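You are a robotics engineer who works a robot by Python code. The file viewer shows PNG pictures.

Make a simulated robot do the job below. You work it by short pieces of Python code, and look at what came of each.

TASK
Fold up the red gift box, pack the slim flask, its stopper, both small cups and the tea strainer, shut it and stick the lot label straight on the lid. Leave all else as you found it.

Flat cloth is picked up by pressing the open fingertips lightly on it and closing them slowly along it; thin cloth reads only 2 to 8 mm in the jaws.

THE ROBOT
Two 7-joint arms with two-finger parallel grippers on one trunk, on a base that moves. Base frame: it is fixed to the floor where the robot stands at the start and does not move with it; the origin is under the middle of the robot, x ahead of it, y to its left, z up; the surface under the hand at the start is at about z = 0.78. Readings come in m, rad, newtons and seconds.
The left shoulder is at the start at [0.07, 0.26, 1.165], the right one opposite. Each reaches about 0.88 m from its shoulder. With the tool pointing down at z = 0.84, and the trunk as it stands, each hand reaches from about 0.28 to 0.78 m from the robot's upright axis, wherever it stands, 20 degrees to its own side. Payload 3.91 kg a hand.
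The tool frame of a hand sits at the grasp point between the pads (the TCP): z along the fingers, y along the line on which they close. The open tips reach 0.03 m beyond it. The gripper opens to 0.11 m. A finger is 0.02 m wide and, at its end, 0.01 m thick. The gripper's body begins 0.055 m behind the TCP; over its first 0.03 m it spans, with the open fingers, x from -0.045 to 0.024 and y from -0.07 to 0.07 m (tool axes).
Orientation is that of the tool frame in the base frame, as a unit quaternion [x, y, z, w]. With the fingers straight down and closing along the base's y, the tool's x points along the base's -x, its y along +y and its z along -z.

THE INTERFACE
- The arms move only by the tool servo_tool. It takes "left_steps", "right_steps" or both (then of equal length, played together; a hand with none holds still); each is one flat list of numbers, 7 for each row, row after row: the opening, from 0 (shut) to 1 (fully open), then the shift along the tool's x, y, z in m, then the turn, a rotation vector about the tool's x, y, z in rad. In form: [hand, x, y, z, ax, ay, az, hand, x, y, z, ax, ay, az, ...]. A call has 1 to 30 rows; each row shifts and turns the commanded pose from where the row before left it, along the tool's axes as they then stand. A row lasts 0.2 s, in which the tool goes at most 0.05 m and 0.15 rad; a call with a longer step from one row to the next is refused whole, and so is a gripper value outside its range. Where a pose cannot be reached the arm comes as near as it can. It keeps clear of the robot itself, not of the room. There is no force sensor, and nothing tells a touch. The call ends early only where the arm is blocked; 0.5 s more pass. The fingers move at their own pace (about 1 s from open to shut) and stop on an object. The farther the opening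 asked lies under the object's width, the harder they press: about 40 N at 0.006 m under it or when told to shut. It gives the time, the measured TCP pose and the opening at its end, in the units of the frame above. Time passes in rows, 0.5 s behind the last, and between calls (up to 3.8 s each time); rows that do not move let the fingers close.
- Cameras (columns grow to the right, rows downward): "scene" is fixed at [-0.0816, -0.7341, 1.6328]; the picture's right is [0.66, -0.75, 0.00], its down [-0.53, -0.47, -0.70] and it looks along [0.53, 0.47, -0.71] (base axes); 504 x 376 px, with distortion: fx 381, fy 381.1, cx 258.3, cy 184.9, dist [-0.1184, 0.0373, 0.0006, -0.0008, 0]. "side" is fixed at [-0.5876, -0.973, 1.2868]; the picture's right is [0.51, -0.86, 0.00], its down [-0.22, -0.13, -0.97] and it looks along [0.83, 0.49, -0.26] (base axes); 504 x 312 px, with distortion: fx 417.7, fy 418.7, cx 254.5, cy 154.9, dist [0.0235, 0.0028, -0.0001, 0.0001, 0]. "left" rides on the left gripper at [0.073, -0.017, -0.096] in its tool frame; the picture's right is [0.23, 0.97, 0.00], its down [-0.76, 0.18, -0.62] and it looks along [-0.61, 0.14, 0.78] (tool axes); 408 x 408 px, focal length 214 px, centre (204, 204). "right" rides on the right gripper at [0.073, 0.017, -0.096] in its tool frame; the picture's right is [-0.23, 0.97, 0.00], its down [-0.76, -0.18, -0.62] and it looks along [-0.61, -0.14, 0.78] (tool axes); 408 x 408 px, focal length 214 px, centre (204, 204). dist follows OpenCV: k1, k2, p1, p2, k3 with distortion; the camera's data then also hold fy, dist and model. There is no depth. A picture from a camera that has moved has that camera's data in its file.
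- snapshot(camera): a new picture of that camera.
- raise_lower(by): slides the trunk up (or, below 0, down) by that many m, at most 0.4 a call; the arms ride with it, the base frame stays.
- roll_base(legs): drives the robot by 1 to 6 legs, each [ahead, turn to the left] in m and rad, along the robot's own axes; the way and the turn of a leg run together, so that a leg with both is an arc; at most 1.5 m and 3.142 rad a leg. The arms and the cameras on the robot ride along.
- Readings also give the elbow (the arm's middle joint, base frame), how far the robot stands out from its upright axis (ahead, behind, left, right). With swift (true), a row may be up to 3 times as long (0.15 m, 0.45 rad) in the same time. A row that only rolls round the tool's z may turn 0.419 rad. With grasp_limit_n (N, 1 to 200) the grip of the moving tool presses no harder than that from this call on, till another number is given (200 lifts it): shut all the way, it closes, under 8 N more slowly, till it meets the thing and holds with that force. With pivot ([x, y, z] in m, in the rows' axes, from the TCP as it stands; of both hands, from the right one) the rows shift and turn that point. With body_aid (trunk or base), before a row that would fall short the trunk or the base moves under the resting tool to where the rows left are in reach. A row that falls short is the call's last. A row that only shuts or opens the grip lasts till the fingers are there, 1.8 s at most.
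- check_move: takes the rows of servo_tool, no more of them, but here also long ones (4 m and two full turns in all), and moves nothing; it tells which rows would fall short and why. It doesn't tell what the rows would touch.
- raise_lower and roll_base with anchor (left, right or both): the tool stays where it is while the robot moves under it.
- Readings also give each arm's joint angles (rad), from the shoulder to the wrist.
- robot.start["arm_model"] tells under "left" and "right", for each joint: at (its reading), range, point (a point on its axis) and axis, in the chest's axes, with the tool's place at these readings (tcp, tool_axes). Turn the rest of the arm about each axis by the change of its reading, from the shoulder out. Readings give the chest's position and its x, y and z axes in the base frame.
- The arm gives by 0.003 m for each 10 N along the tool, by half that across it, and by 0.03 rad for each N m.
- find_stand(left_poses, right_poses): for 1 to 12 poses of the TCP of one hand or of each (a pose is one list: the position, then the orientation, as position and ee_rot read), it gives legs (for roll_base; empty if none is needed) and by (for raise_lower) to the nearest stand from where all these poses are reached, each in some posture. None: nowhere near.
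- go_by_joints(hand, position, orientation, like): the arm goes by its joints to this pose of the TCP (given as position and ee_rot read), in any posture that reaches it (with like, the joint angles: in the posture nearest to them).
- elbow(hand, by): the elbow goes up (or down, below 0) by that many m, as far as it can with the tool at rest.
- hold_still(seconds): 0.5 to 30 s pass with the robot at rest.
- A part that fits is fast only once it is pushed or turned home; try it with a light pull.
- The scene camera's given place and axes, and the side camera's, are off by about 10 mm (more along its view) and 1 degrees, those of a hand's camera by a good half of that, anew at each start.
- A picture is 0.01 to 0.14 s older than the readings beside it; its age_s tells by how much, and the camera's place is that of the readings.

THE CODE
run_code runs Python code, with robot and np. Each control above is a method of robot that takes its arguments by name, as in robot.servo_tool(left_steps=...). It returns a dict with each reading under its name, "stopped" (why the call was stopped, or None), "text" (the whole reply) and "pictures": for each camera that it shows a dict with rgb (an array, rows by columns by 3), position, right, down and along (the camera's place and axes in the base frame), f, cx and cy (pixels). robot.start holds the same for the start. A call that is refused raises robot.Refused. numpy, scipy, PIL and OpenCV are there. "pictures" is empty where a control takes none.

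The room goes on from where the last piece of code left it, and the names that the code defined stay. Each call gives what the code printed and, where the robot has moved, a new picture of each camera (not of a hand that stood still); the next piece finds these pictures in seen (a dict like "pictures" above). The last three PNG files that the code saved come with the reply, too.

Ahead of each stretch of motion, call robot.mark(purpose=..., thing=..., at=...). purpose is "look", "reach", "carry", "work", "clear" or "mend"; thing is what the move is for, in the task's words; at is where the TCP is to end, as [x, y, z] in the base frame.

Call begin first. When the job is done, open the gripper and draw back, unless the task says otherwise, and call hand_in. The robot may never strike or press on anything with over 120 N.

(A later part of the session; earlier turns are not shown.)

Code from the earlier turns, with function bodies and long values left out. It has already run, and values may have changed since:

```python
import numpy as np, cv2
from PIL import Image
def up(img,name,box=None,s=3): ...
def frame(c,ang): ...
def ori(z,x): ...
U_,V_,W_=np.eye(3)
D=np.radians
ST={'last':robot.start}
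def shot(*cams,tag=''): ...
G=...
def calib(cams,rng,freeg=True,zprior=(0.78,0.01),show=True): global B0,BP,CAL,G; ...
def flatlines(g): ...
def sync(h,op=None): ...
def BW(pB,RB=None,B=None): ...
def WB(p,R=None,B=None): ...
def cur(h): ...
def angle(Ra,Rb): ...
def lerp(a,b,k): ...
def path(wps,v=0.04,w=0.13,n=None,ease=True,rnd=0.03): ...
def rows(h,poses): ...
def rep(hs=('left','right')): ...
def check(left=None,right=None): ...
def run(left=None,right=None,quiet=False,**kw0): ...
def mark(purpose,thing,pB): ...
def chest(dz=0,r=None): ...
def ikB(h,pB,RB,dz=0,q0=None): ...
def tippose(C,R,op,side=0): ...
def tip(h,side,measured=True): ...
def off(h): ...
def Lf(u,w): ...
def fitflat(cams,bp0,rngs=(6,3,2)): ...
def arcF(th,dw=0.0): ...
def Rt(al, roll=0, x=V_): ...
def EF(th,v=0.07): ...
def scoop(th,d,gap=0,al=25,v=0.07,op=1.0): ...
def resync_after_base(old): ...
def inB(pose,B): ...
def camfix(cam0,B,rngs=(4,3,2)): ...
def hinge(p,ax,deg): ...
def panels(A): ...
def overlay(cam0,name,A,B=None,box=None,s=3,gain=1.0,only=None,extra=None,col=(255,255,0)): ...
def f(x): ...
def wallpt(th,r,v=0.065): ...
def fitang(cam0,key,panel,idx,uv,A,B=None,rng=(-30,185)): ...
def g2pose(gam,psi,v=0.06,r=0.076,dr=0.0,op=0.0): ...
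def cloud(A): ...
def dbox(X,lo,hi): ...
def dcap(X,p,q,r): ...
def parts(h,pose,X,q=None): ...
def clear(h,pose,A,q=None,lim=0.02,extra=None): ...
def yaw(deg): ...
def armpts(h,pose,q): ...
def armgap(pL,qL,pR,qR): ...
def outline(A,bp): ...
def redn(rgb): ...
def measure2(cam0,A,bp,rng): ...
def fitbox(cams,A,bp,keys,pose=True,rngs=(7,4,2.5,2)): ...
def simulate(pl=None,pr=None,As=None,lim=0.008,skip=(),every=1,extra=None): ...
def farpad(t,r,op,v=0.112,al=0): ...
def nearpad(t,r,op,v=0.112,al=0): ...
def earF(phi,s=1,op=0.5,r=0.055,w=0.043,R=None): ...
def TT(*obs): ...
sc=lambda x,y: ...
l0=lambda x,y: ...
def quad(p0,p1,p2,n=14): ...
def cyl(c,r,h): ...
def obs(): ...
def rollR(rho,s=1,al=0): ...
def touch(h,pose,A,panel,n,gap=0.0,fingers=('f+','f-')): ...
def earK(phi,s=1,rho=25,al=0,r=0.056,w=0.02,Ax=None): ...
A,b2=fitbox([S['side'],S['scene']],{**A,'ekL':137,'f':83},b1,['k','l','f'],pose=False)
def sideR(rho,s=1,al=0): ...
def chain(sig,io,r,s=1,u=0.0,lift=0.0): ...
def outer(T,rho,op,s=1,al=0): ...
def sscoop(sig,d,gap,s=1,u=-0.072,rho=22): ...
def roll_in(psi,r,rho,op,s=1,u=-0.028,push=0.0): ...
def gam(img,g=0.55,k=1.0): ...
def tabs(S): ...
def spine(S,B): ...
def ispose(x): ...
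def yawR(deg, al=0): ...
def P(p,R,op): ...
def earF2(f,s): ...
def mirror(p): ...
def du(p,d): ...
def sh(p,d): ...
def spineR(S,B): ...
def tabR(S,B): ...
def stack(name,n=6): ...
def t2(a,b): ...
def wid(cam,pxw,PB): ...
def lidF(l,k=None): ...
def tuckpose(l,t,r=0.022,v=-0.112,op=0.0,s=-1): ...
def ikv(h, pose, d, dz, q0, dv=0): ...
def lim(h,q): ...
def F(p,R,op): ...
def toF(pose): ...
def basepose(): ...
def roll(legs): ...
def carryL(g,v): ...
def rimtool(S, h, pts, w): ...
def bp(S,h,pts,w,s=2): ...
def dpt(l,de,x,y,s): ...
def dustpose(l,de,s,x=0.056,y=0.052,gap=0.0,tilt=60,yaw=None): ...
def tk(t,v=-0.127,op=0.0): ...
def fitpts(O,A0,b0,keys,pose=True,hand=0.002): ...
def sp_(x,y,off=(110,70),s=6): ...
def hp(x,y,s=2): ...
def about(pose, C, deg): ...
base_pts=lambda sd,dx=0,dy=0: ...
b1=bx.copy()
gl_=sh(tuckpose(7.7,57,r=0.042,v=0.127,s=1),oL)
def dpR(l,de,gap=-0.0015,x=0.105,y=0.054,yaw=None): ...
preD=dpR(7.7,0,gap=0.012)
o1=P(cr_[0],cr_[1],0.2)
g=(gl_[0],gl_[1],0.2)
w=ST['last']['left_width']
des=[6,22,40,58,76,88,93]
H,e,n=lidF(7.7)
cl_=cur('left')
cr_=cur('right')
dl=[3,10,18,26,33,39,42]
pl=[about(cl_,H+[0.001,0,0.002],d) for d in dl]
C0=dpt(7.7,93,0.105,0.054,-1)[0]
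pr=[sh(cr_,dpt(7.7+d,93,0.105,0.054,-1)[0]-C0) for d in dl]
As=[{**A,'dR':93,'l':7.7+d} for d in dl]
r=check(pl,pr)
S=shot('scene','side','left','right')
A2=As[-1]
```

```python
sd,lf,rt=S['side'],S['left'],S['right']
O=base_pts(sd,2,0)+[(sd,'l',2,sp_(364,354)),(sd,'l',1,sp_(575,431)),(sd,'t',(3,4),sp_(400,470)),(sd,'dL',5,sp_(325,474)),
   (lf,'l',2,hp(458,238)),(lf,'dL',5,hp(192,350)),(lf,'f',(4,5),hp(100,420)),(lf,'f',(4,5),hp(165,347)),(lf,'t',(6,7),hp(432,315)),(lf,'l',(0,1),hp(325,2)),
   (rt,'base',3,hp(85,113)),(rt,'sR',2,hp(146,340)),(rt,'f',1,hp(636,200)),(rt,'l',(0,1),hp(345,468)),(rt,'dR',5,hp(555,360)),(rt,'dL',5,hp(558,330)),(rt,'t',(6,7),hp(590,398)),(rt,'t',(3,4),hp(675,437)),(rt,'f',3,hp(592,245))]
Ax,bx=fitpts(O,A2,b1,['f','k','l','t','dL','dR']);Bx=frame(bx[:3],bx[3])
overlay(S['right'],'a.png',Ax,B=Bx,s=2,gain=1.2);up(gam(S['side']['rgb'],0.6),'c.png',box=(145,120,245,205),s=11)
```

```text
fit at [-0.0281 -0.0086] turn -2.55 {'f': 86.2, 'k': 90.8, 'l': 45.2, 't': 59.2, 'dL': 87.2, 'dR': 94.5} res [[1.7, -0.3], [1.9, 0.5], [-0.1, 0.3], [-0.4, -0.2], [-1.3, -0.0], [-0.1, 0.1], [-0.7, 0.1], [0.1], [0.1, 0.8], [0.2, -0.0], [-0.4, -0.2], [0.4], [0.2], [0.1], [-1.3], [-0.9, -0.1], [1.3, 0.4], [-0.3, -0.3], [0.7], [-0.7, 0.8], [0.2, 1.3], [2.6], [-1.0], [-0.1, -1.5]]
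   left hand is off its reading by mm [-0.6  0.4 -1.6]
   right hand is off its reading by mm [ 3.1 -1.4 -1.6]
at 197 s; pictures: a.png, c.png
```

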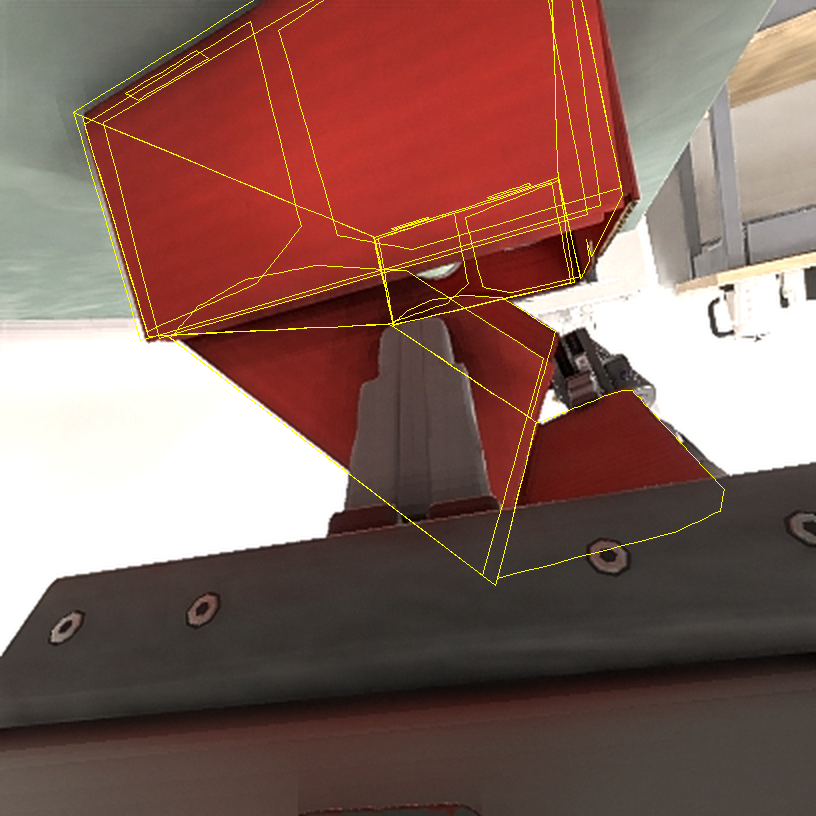

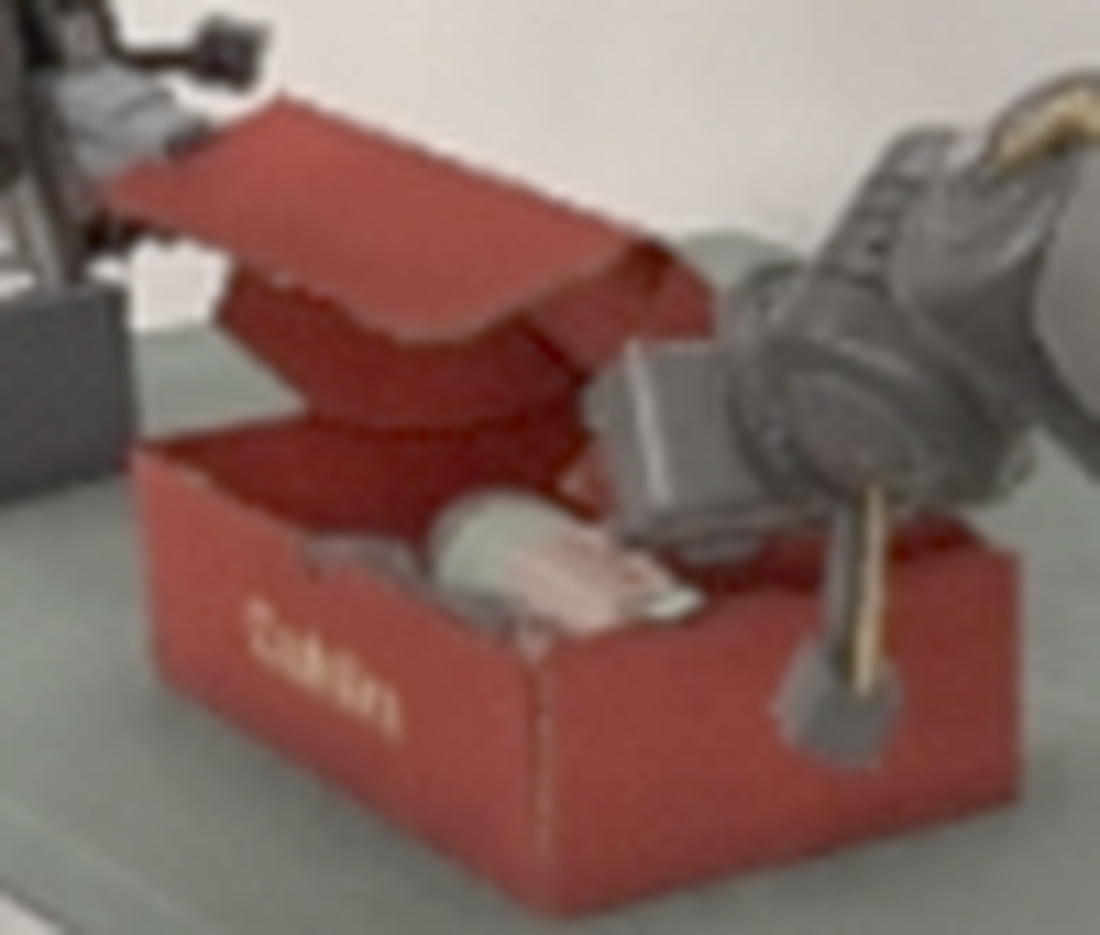

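```python
print(G)
S=shot('scene','side','left','right')
A.update({k:float(v) for k,v in Ax.items()})
im=np.zeros((816,1300,3),np.uint8)
Image.fromarray(S['scene']['rgb']).crop((130,60,400,300)).resize((1080,960),Image.LANCZOS).save('a.png')
overlay(S['side'],'b.png',A,B=Bx,box=(110,70,290,220),s=6)
Image.fromarray(np.hstack([S['left']['rgb'],S['right']['rgb']])).resize((1632,816),Image.LANCZOS).save('c.png')
rep()
```

```text
{'a': np.float64(0.0812573580368876), 'b': np.float64(0.1328819652476263), 'bf': np.float64(0.12989962053904897), 'Hf': np.float64(0.0807030581702105), 'Hb': np.float64(0.08085271732877101), 'ear': np.float64(0.07716832464423233), 'L': np.float64(0.15911299311838634), 'bl': np.float64(0.12164891644849705), 'T': np.float64(0.077), 'bt': np.float64(0.11718016985161533), 'du': np.float64(0.07200258737837671), 'Hs': np.float64(0.08206171264043867), 'sp': np.float64(0.0060617126404386565), 'Hi': np.float64(0.0789395199168695), 'ai0': np.float64(0.07861743616140039), 'ai1': np.float64(0.07568638916937578), 'df': np.float64(0.03142704026527108), 'd0': np.float64(0.005543372840090015), 't': 0.0015}
left t 197.0 at [-0.0732  0.1276  0.1828] off mm [-1.8  0.2  2.3] rot off [-0.009 -0.006  0.   ] width 0.0027 q [ 0.99  1.14 -2.04  2.03  0.23  0.73 -1.11]
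right t 197.0 at [-0.0297 -0.1495  0.1215] off mm [-0.4 -0.3 -0.5] rot off [ 0.006 -0.002 -0.001] width 0.0 q [ 0.88  0.88 -1.78  2.22 -0.04 -0.31  0.83]
at 197 s; pictures: a.png, b.png, c.png
```

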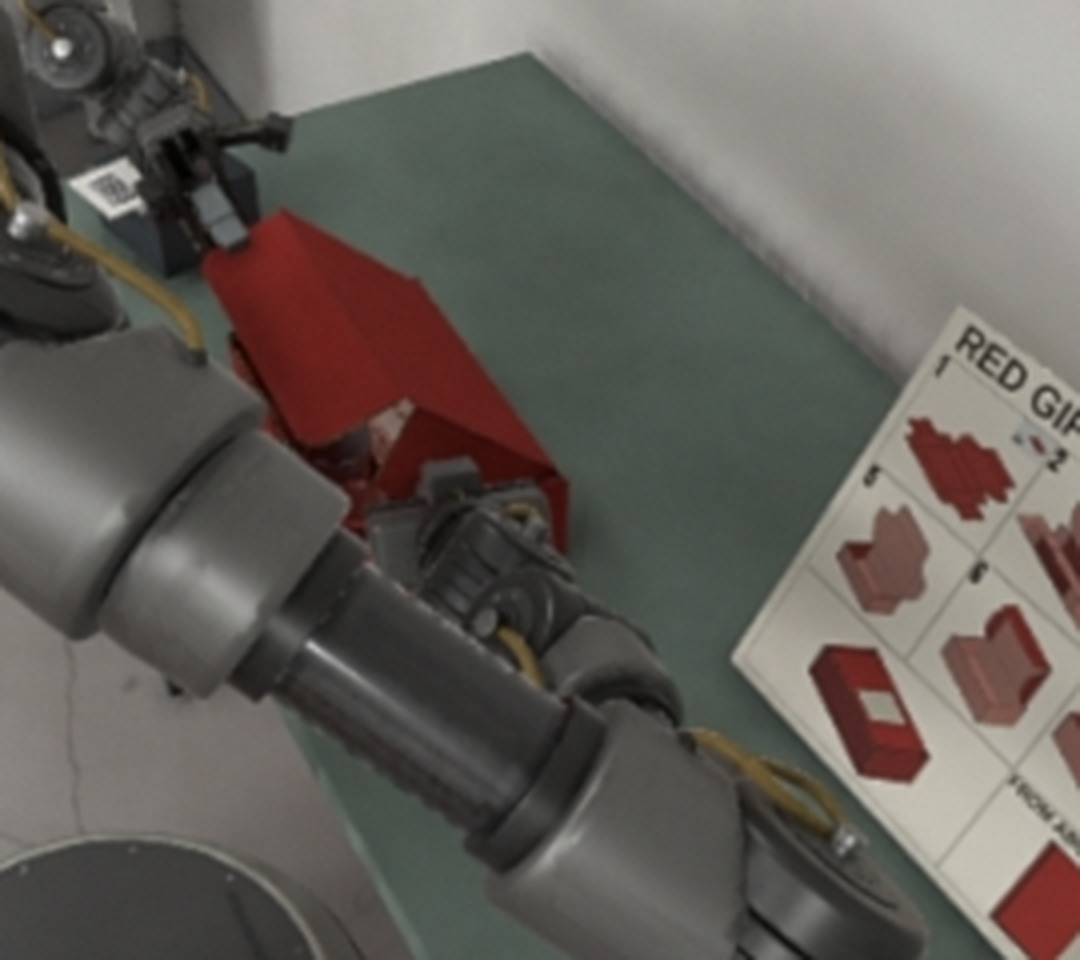

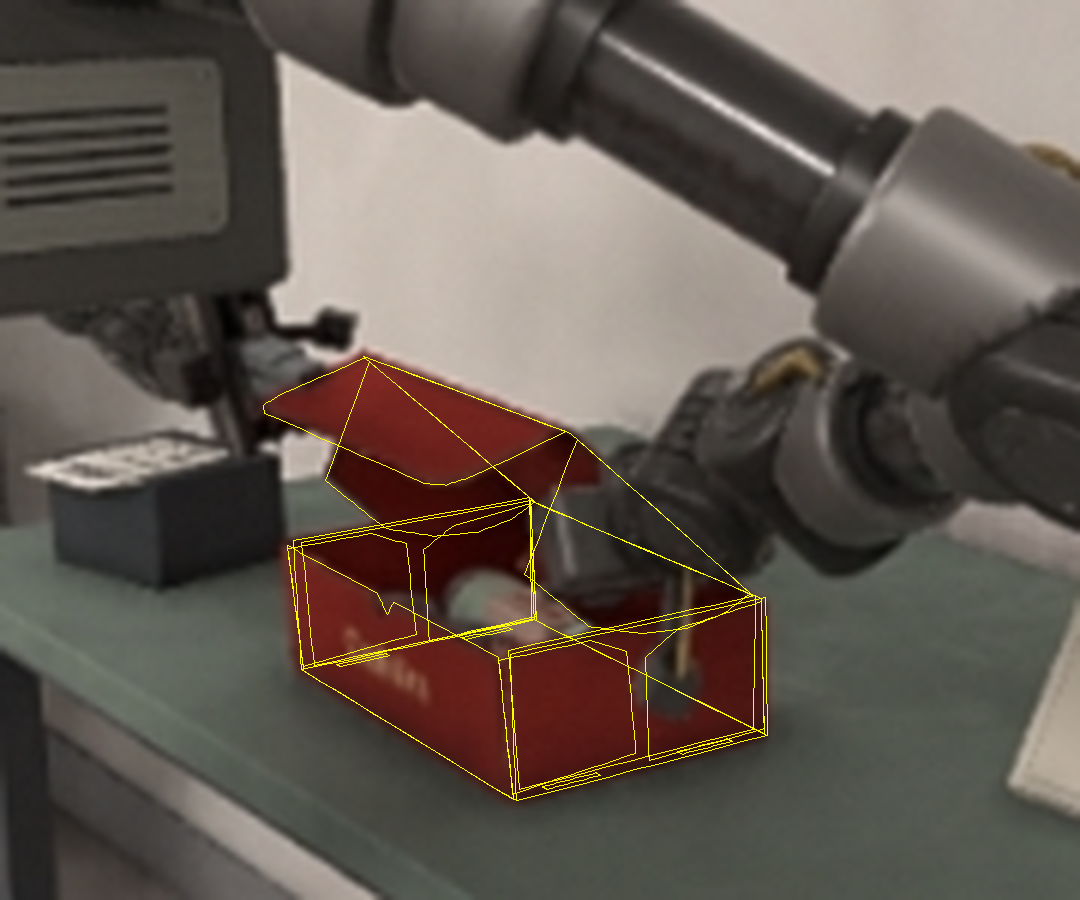

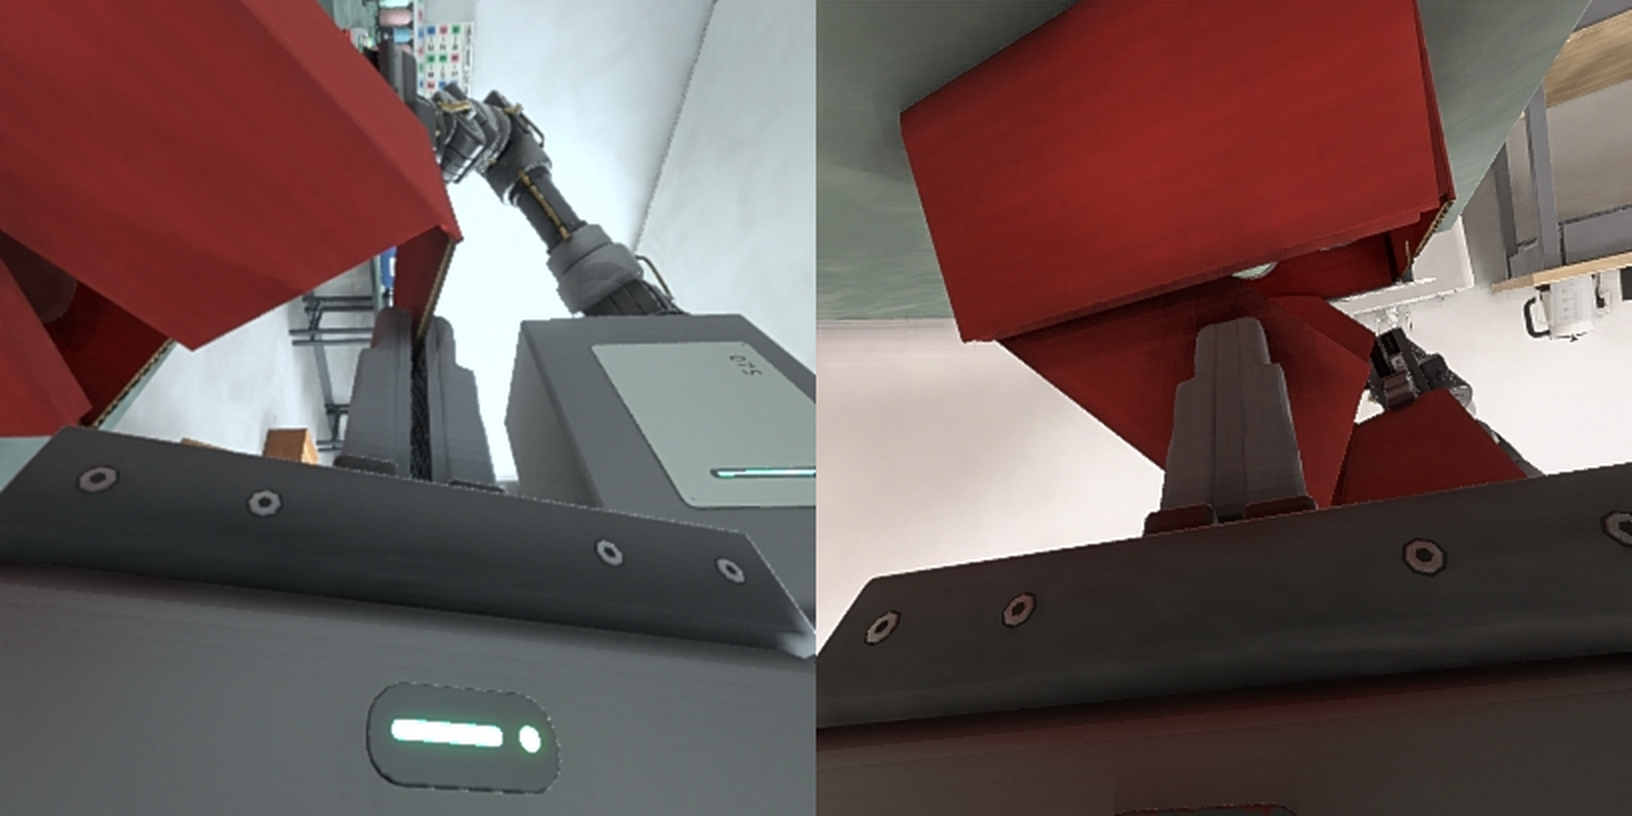

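```python
B0=Bx;b1=bx.copy()
def vb(lam,t,s=0.055,r=0.052,v=-0.03,gap=0.0,k=None):
    k=A['k'] if k is None else k
    H,e,n=lidF(lam+90-k,k);C=H+G['L']*e;e2=np.cos(D(t))*e+np.sin(D(t))*n;n2=-np.sin(D(t))*e+np.cos(D(t))*n
    Pr=C-s*e-n*0.001;Pf=C+r*e2-n2*0.001;y=(Pr-Pf);d=np.linalg.norm(y);y/=d
    z=np.array([y[2],0,-y[0]]);R=ori(z,-V_)
    return (0.5*(Pr+Pf)+[0,v,0]-z*(0.03+gap),R,d/0.11)
lam0=A['k']+A['l']-90;t0=A['t'];print(lam0,t0)
for lam,t in((lam0,t0),(48,80),(52,95),(58,102),(67,102)):
    p=vb(lam,t);print(lam,t,np.round(p[0],4),np.round(p[1][:,2],3),round(p[2]*0.11,4),np.round(p[1][:,1],2))
c=cur('right');print(np.round(c[0],4),np.round(c[1],2),c[2]);print(np.round(cur('left')[0],4),np.round(cur('left')[1],2))
V0=vb(lam0,t0,gap=0.003)
w1=(c[0]+[0,-0.022,0.012],c[1],0.1)
Rm=lerp(c,V0,0.65)[1]
w2=tippose([V0[0][0]-0.007,-0.158,0.178],Rm,0.75)
w3=sh(vb(lam0,t0,gap=0.02),[0,-0.06,0]);w3=(w3[0],w3[1],V0[2])
w4=vb(lam0,t0,gap=0.014)
pr=path([c,w1,w2,w3,w4,V0],v=0.035,w=0.13,rnd=0.015)
print(len(pr));simulate(None,pr,A,lim=0.012,extra=obs());check(right=pr)
seq=[vb(*x) for x in((lam0,t0),(48,80),(52,95),(58,102),(67,102))]
check(right=pr+path(seq,v=0.02,w=0.1,rnd=0))
```

```text
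45.95771238751746 59.213864450515445
45.95771238751746 59.213864450515445 [-0.0314 -0.03    0.1961] [-0.265  0.    -0.964] 0.094 [-0.96  0.    0.26]
48 80 [-0.0363 -0.03    0.1844] [-0.058  0.    -0.998] 0.0833 [-1.    0.    0.06]
52 95 [-0.0419 -0.03    0.1712] [ 0.135  0.    -0.991] 0.0738 [-0.99  0.   -0.14]
58 102 [-0.0493 -0.03    0.1562] [ 0.293  0.    -0.956] 0.0689 [-0.96  0.   -0.29]
67 102 [-0.0594 -0.03    0.135 ] [ 0.439  0.    -0.898] 0.0689 [-0.9   0.   -0.44]
[-0.0282 -0.1482  0.122 ] [[-0.11 -0.97  0.2 ]
 [-0.49  0.23  0.84]
 [-0.87  0.   -0.5 ]] 0.0
[-0.0738  0.1278  0.1805] [[ 0.97 -0.25  0.01]
 [ 0.01 -0.   -1.  ]
 [ 0.25  0.97  0.  ]]
13
0 gap 0.362  r [-0.028 -0.162  0.13 ] [(11, 'f+', 'dR')]
1 gap 0.367  r [-0.029 -0.17   0.143] []
2 gap 0.364  r [-0.03  -0.17   0.155] []
3 gap 0.359  r [-0.031 -0.17   0.167] []
4 gap 0.354  r [-0.032 -0.169  0.179] []
5 gap 0.349  r [-0.033 -0.169  0.192] []
6 gap 0.342  r [-0.034 -0.168  0.203] []
7 gap 0.317  r [-0.032 -0.148  0.208] []
8 gap 0.286  r [-0.029 -0.124  0.211] [(11, 'f+', 't')]
9 gap 0.256  r [-0.027 -0.099  0.214] []
10 gap 0.224  r [-0.027 -0.069  0.213] []
11 gap 0.192  r [-0.028 -0.037  0.209] []
12 gap 0.182  r [-0.031 -0.03   0.199] [(4, 'f+', 't'), (4, 'f-', 'l')]
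CHECK: every row is in reach
CHECK: right hand would fall short: row 21, 22 (row 21: joint 2, 5 at its end (1 is at the shoulder); short by 0.006 m and 0.035 rad; the last pose is in reach with the trunk moved by 0.15 m; with body_aid the robot looks for a place from which the rows are in reach)
at 197 s; pictures: scene, side
```

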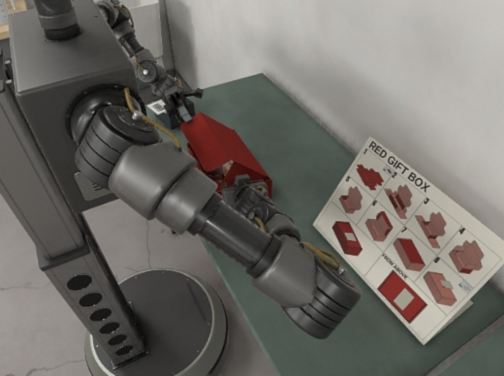

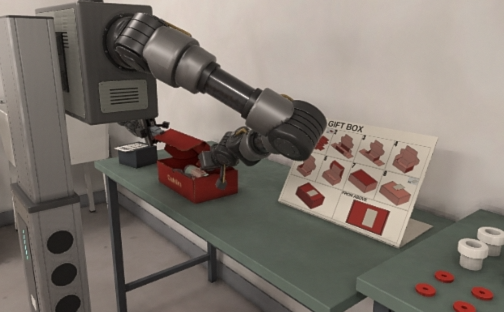

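```python
def vb(lam,t,s=0.055,r=0.052,v=-0.03,gap=0.0,k=None,be=0):
    k=A['k'] if k is None else k
    H,e,n=lidF(lam+90-k,k);C=H+G['L']*e;e2=np.cos(D(t))*e+np.sin(D(t))*n;n2=-np.sin(D(t))*e+np.cos(D(t))*n
    Pr=C-s*e-n*0.001;Pf=C+r*e2-n2*0.001;y=(Pr-Pf);d=np.linalg.norm(y);y/=d
    z=np.array([y[2],0,-y[0]]);zz=np.cos(D(be))*z+np.sin(D(be))*V_;R=ori(zz,-V_)
    M=0.5*(Pr+Pf)+[0,v,0]-z*gap
    return (M-(0.01*R[:,0] if be else 0)-0.03*zz,R,d/0.11)
def tryit(be,v):
    V0=vb(lam0,t0,gap=0.003,be=be,v=v);c=cur('right')
    w1=(c[0]+[0,-0.022,0.012],c[1],0.1)
    Rm=lerp(c,V0,0.65)[1]
    w2=tippose([V0[0][0]-0.007,-0.158,0.178],Rm,0.75)
    w3=sh(vb(lam0,t0,gap=0.02,be=be,v=v),[0,-0.06,0])
    w4=vb(lam0,t0,gap=0.014,be=be,v=v)
    pr=path([c,w1,w2,w3,w4,V0],v=0.035,w=0.13,rnd=0.015)
    seq=path([vb(*x,be=be,v=v) for x in((lam0,t0),(48,80),(52,95),(58,102),(68,102))],v=0.02,w=0.1,rnd=0)
    q=np.array(ST['last']['right_joint angles'])
    for p in pr+seq: q,e,_=ikB('right',p[0],p[1],0,q)
    print(be,v,len(pr),np.round(q,2),e);check(right=pr+seq);return pr,seq
for be,v in((0,-0.05),(12,-0.04),(20,-0.04),(28,-0.04)): tryit(be,v)
print([j['range'] for j in robot.start['arm_model']['right']['joints']] if 'joints' in robot.start['arm_model']['right'] else robot.start['arm_model']['right'])
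```

```text
0 -0.05 13 [ 1.59 -0.38 -2.1   2.15 -1.45 -0.52  2.63] 0.01789053085539578
CHECK: right hand would fall short: row 21, 22 (row 21: joint 2, 5 at its end (1 is at the shoulder); short by 0.005 m and 0.035 rad; the last pose is in reach with the trunk moved by 0.15 m; with body_aid the robot looks for a place from which the rows are in reach)
12 -0.04 11 [ 1.56 -0.38 -2.12  2.22 -1.45 -0.74  2.68] 0.006945678856542829
CHECK: every row is in reach
20 -0.04 10 [ 1.55 -0.38 -2.2   2.3  -1.44 -0.93  2.76] 4.717645001737684e-06
CHECK: every row is in reach
28 -0.04 10 [ 1.52 -0.25 -2.23  2.34 -1.24 -1.13  2.51] 6.68392519483244e-06
CHECK: every row is in reach
{'at': [2.63021, 0.1295, -2.2047, 1.8326, -0.83741, 0.90094, -3.00999], 'range': [[-1.15192, 2.96706], [-0.40143, 2.56563], [-2.56563, 2.56563], [0.03491, 2.51327], [-1.46608, 1.46608], [-2.00713, 2.00713], [-3.00197, 3.00197]], 'point': [[0.0698, -0.188, 0.0001], [0.0698, -0.2603, 0.0], [0.1249, -0.275, 0.0982], [0.271, -0.2845, 0.3211], [0.3882, -0.095, 0.2489], [0.4484, -0.0871, 0.2007], [0.4484, -0.0871, 0.1457]], 'axis': [[0.0, -1.0, -0.0002], [0.8721, 0.0001, -0.4893], [0.4852, -0.1293, 0.8648], [-0.6653, 0.5873, 0.461], [0.6156, 0.082, 0.7838], [-0.1314, 0.9913, -0.0004], [-0.0001, -0.0005, -1.0]], 'slides': [False, False, False, False, False, False, False], 'tcp': [0.4484, -0.0872, 0.0107], 'tool_axes': [[-1.0, -0.0002, 0.0001], [-0.0002, 1.0, -0.0005], [-0.0001, -0.0005, -1.0]]}
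at 197 s; pictures: scene, side
```

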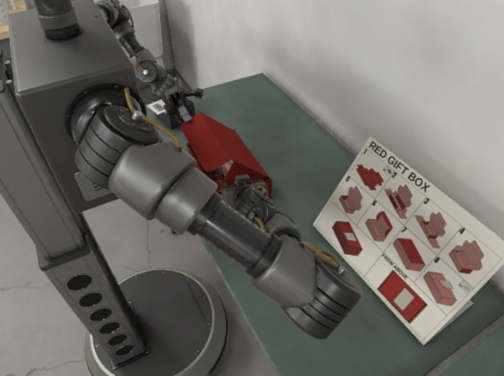

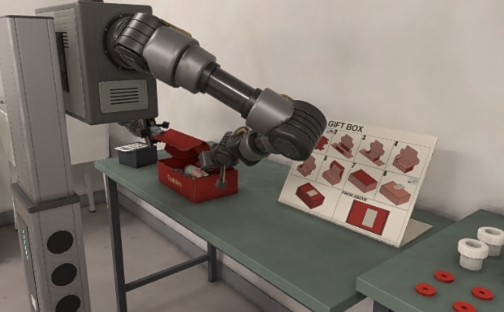

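```python
BE,VV=22,-0.035
pr,seq=tryit(BE,VV)
simulate(None,pr,A,lim=0.012,extra=obs())
r=check(right=pr+seq);assert 'every row' in r['text']
mark('reach','lid and tuck flap of the red gift box',pr[-1][0])
run(right=pr)
S=shot('scene','side','left','right')
overlay(S['side'],'b.png',A,box=(110,70,290,220),s=6)
overlay(S['right'],'c.png',A,s=2,only=('l','t','dR','sR','f'))
Image.fromarray(np.hstack([S['left']['rgb'],S['right']['rgb']])).resize((1632,816),Image.LANCZOS).save('a.png')
```

```text
22 -0.035 10 [ 1.57 -0.38 -2.22  2.3  -1.36 -0.97  2.71] 3.5288280737907134e-06
CHECK: every row is in reach
0 gap 0.362  r [-0.028 -0.163  0.13 ] [(12, 'f+', 'dR')]
1 gap 0.369  r [-0.029 -0.171  0.148] []
2 gap 0.368  r [-0.031 -0.173  0.165] []
3 gap 0.366  r [-0.033 -0.174  0.183] []
4 gap 0.362  r [-0.034 -0.173  0.199] []
5 gap 0.332  r [-0.031 -0.146  0.208] []
6 gap 0.295  r [-0.027 -0.112  0.214] []
7 gap 0.260  r [-0.026 -0.078  0.215] []
8 gap 0.227  r [-0.027 -0.045  0.211] []
9 gap 0.217  r [-0.03  -0.037  0.2  ] [(4, 'f-', 'l'), (5, 'f+', 't')]
CHECK: every row is in reach
NOTE ["right joints allow a turn about the tool's z of: [1.047, -5.061]"]
right t 200.3 at [-0.0299 -0.038   0.2014] off mm [ 0.2 -1.1  1. ] rot off [0.005 0.002 0.004] width 0.0941 q [ 1.55  0.2  -1.81  2.04 -0.92  0.02  1.89]
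at 200 s; pictures: scene, right, side, b.png, c.png, a.png
```

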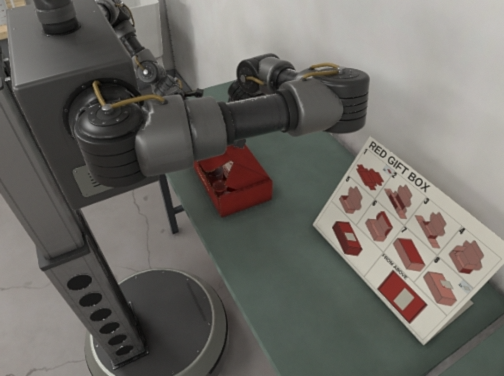

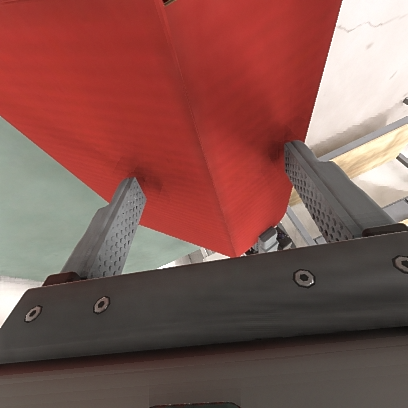

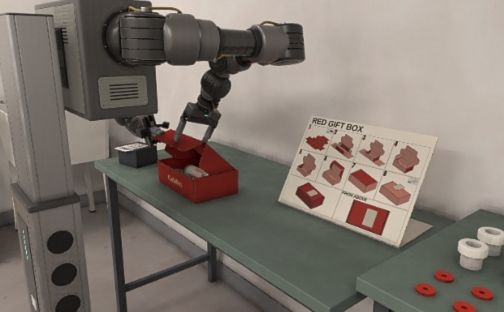

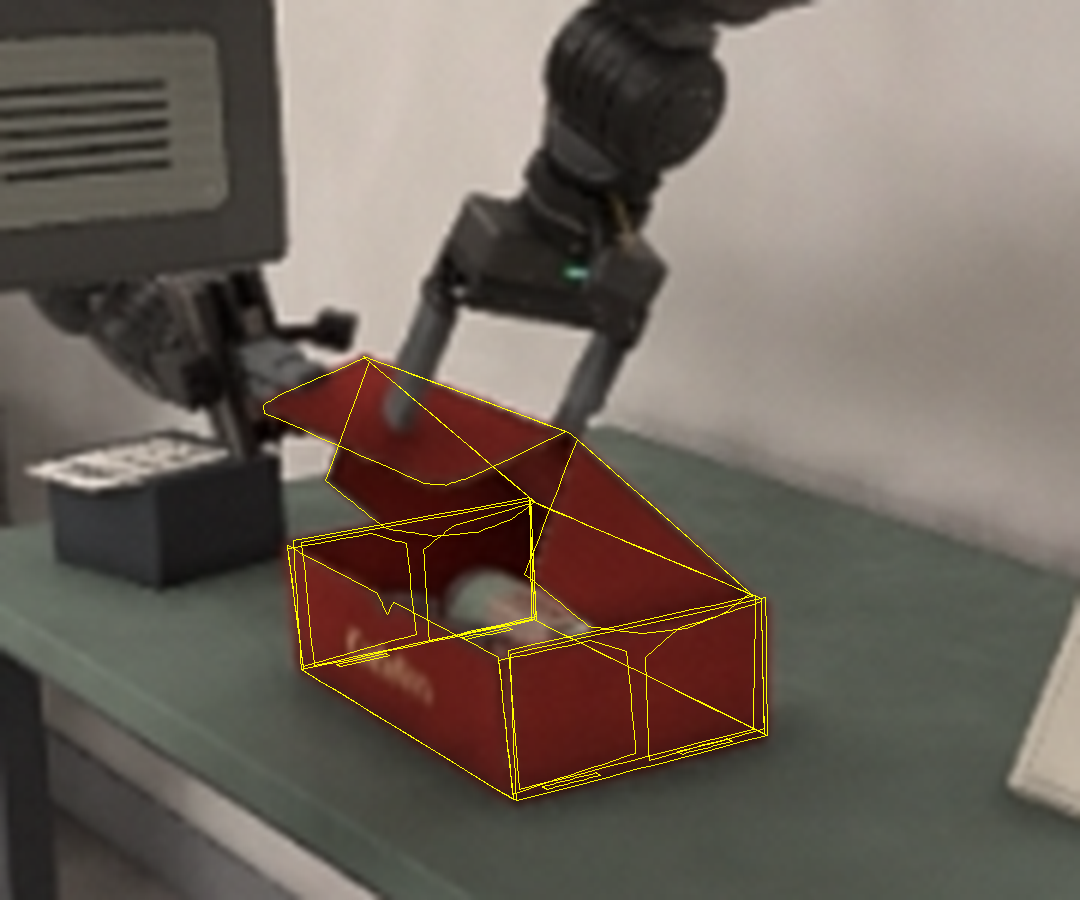

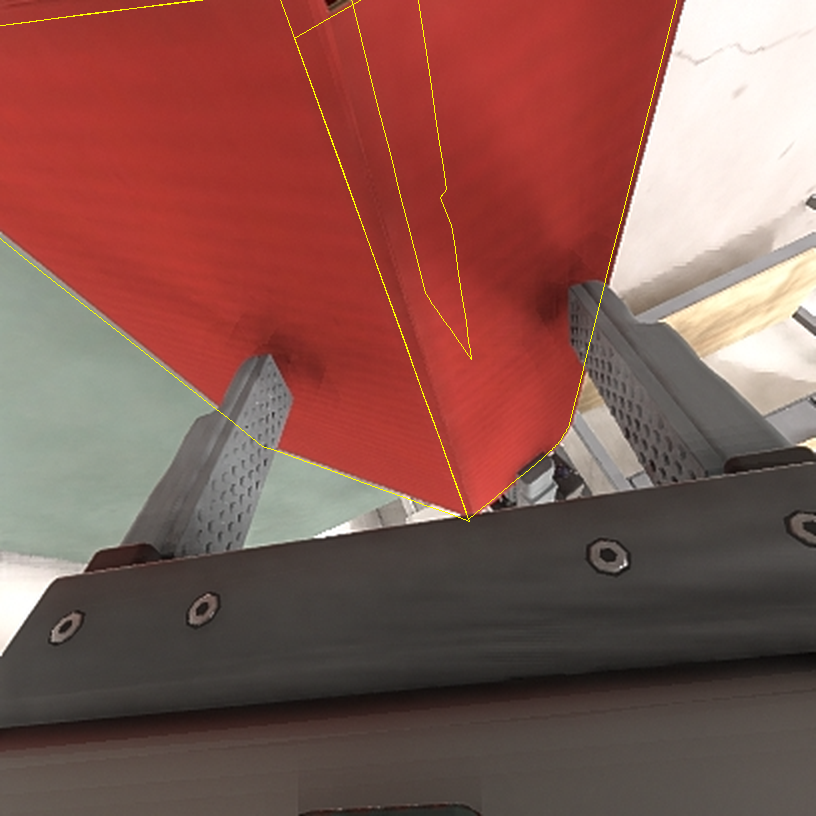

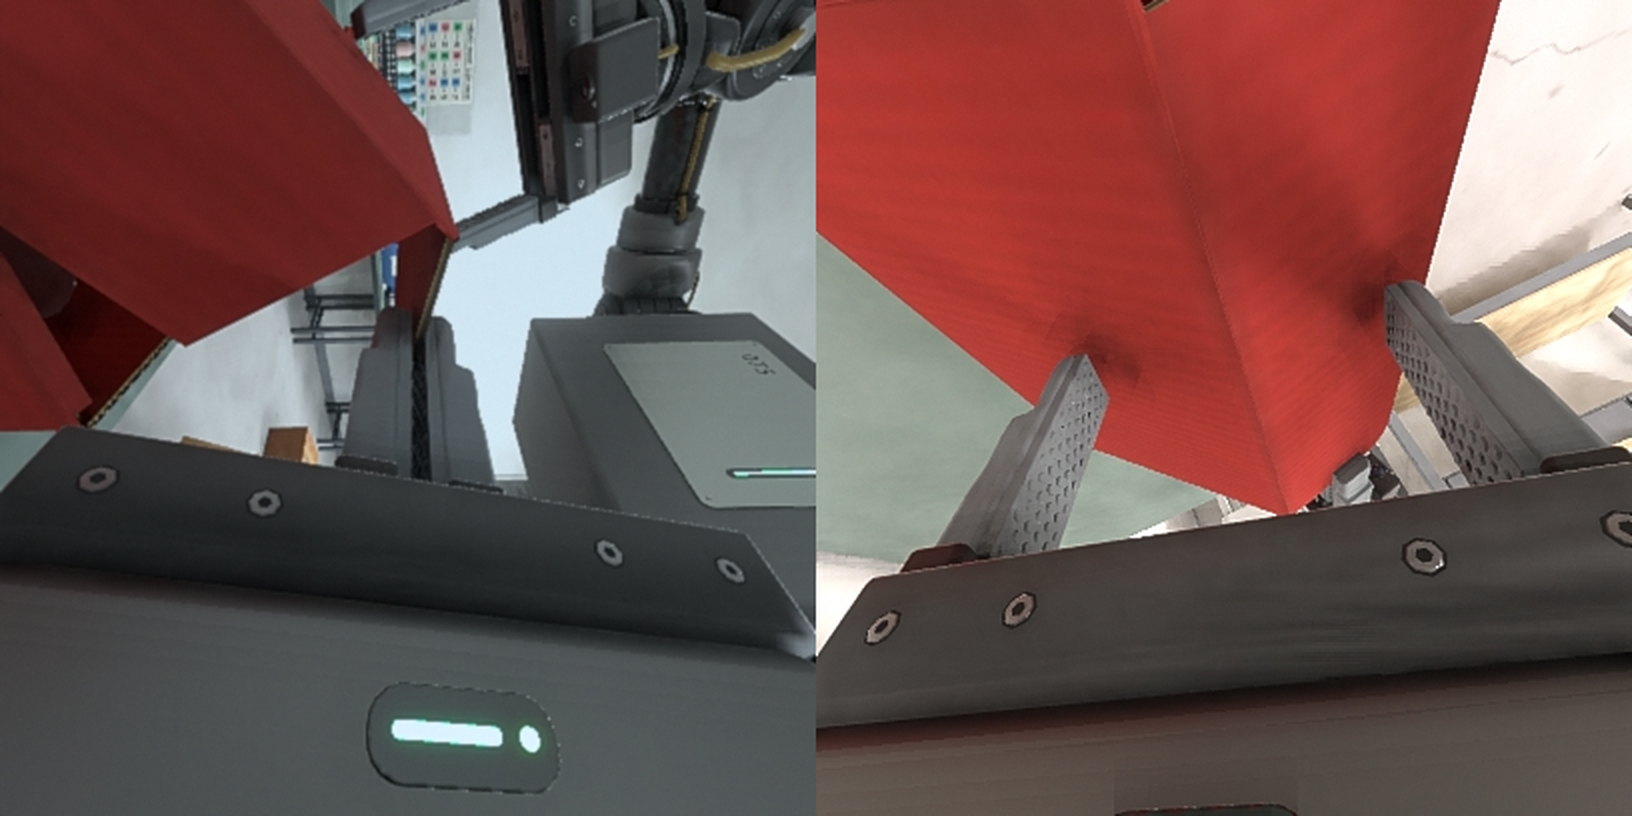

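```python
c=cur('left')
o=(c[0],c[1],0.2)
pl=[o]+path([o,sh(o,[0,0.04,0]),(np.array([-0.095,0.20,0.165]),c[1],0.25)],v=0.03,rnd=0.01)
simulate(pl,None,A,lim=0.012,extra=obs())
r=check(left=pl);assert 'every row' in r['text']
mark('clear','tuck flap of the red gift box',pl[-1][0])
run(left=pl)
S=shot('scene','side','left','right')
overlay(S['side'],'b.png',A,box=(110,70,290,220),s=6)
overlay(S['right'],'c.png',A,s=2,only=('l','t','dR','sR','f'))
overlay(S['left'],'a.png',A,s=2,only=('l','t','dL','sL','f'))
```

```text
0 gap 0.217  l [-0.074  0.128  0.181] [(10, 'f+', 't'), (11, 'f-', 'dL'), (12, 'f-', 't')]
1 gap 0.230  l [-0.074  0.141  0.181] [(10, 'f+', 't'), (12, 'f-', 't')]
2 gap 0.256  l [-0.075  0.168  0.179] []
3 gap 0.281  l [-0.088  0.189  0.17 ] []
4 gap 0.293  l [-0.095  0.2    0.165] []
CHECK: every row is in reach
NOTE ["left joints allow a turn about the tool's z of: [1.92, -4.189]"]
left t 202.3 at [-0.0949  0.1983  0.1638] off mm [ 0.1 -1.7 -1.2] rot off [-0.001  0.003  0.   ] width 0.0275 q [ 0.94  1.24 -2.06  1.9   0.23  0.95 -1.16]
at 202 s; pictures: scene, left, side, b.png, c.png, a.png
```

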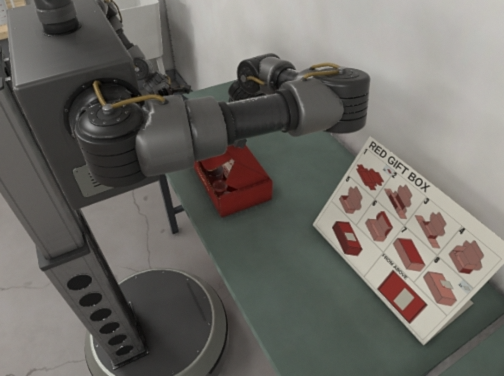

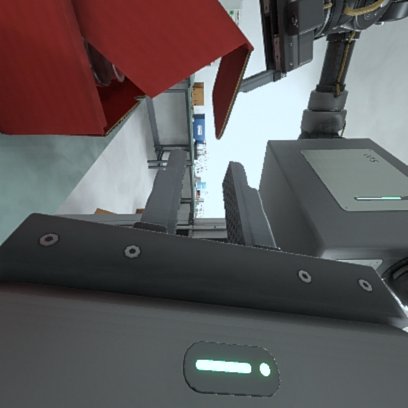

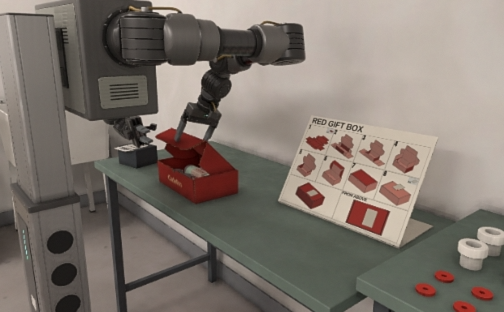

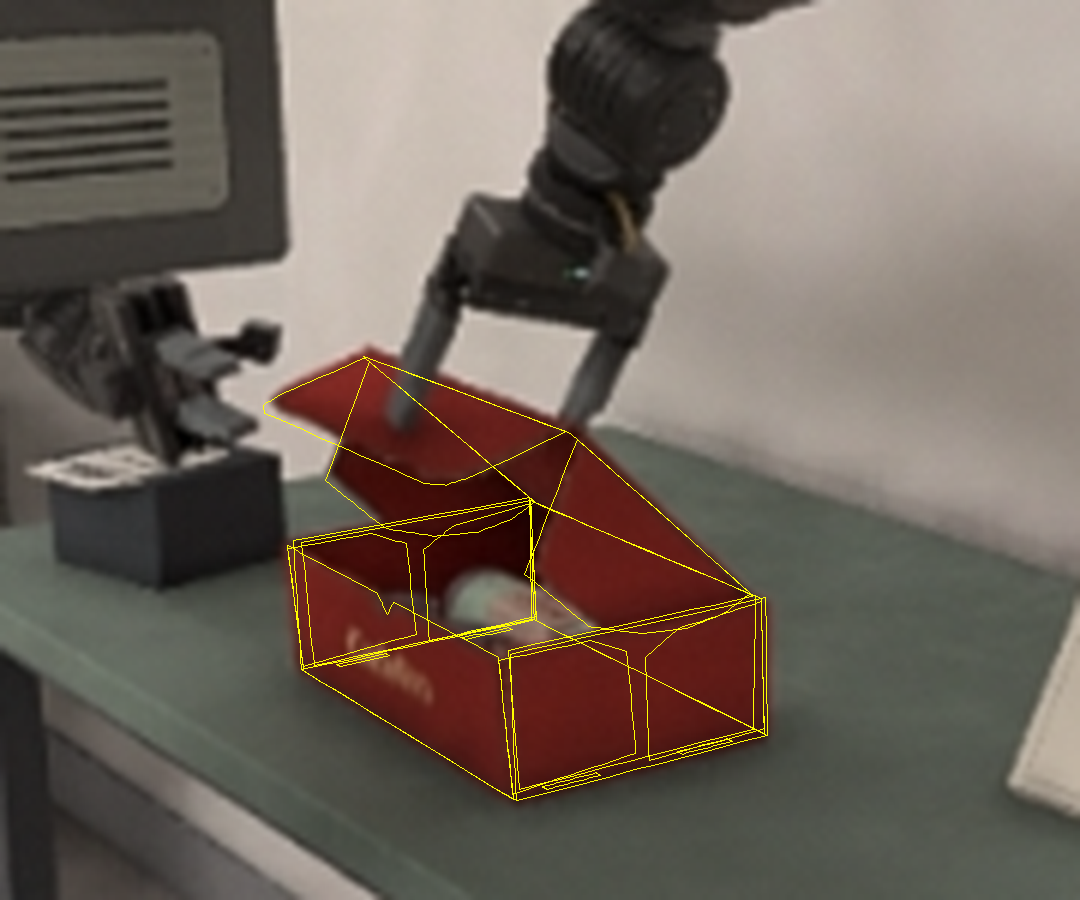

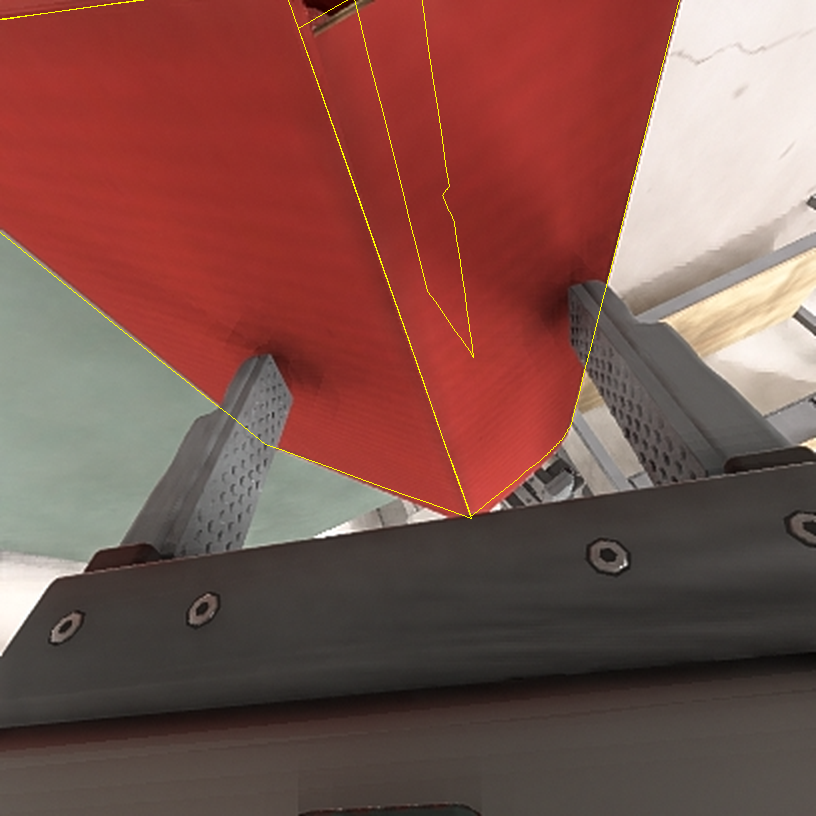

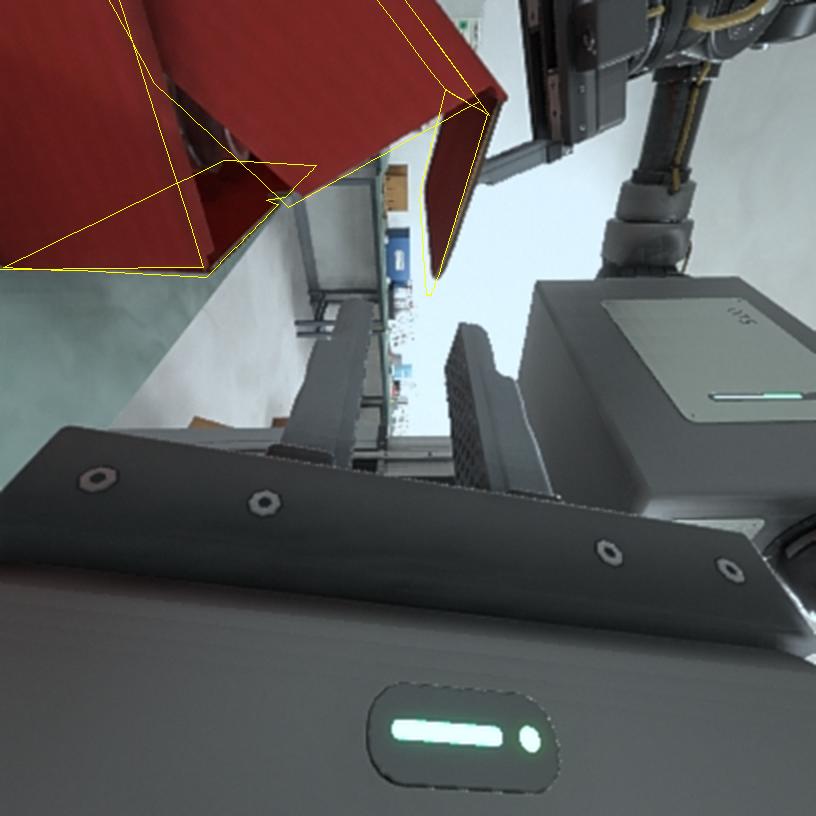

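```python
kw=dict(be=BE,v=VV)
pr=path([cur('right')]+[vb(*x,**kw) for x in((46.5,68),(48,80),(52,94),(57,101))],v=0.012,w=0.075,rnd=0)
print(len(pr),[round(p[2]*110,1) for p in pr])
r=check(right=pr);assert 'every row' in r['text']
mark('work','tuck flap of the red gift box',pr[-1][0])
run(right=pr)
S=shot('scene','side','left','right')
A.update(l=57+90-A['k'],t=101,dR=88)
overlay(S['side'],'b.png',A,box=(110,70,290,220),s=6)
overlay(S['right'],'c.png',A,s=2,only=('l','t','dR','sR','f'))
overlay(S['left'],'a.png',A,s=4,box=(0,0,260,200),only=('l','t','dL','sL','f'))
```

```text
9 [np.float64(92.3), np.float64(88.9), np.float64(85.4), np.float64(82.0), np.float64(78.8), np.float64(75.6), np.float64(73.0), np.float64(70.8), np.float64(69.6)]
CHECK: every row is in reach
NOTE ["right joints allow a turn about the tool's z of: [0.698, -5.061]"]
right t 205.1 at [-0.046  -0.0378  0.1597] off mm [ 2.6 -0.8 -0.5] rot off [0.004 0.004 0.004] width 0.0728 q [ 1.54 -0.05 -1.99  2.27 -1.11 -0.74  2.18]
at 205 s; pictures: scene, right, side, b.png, c.png, a.png
```

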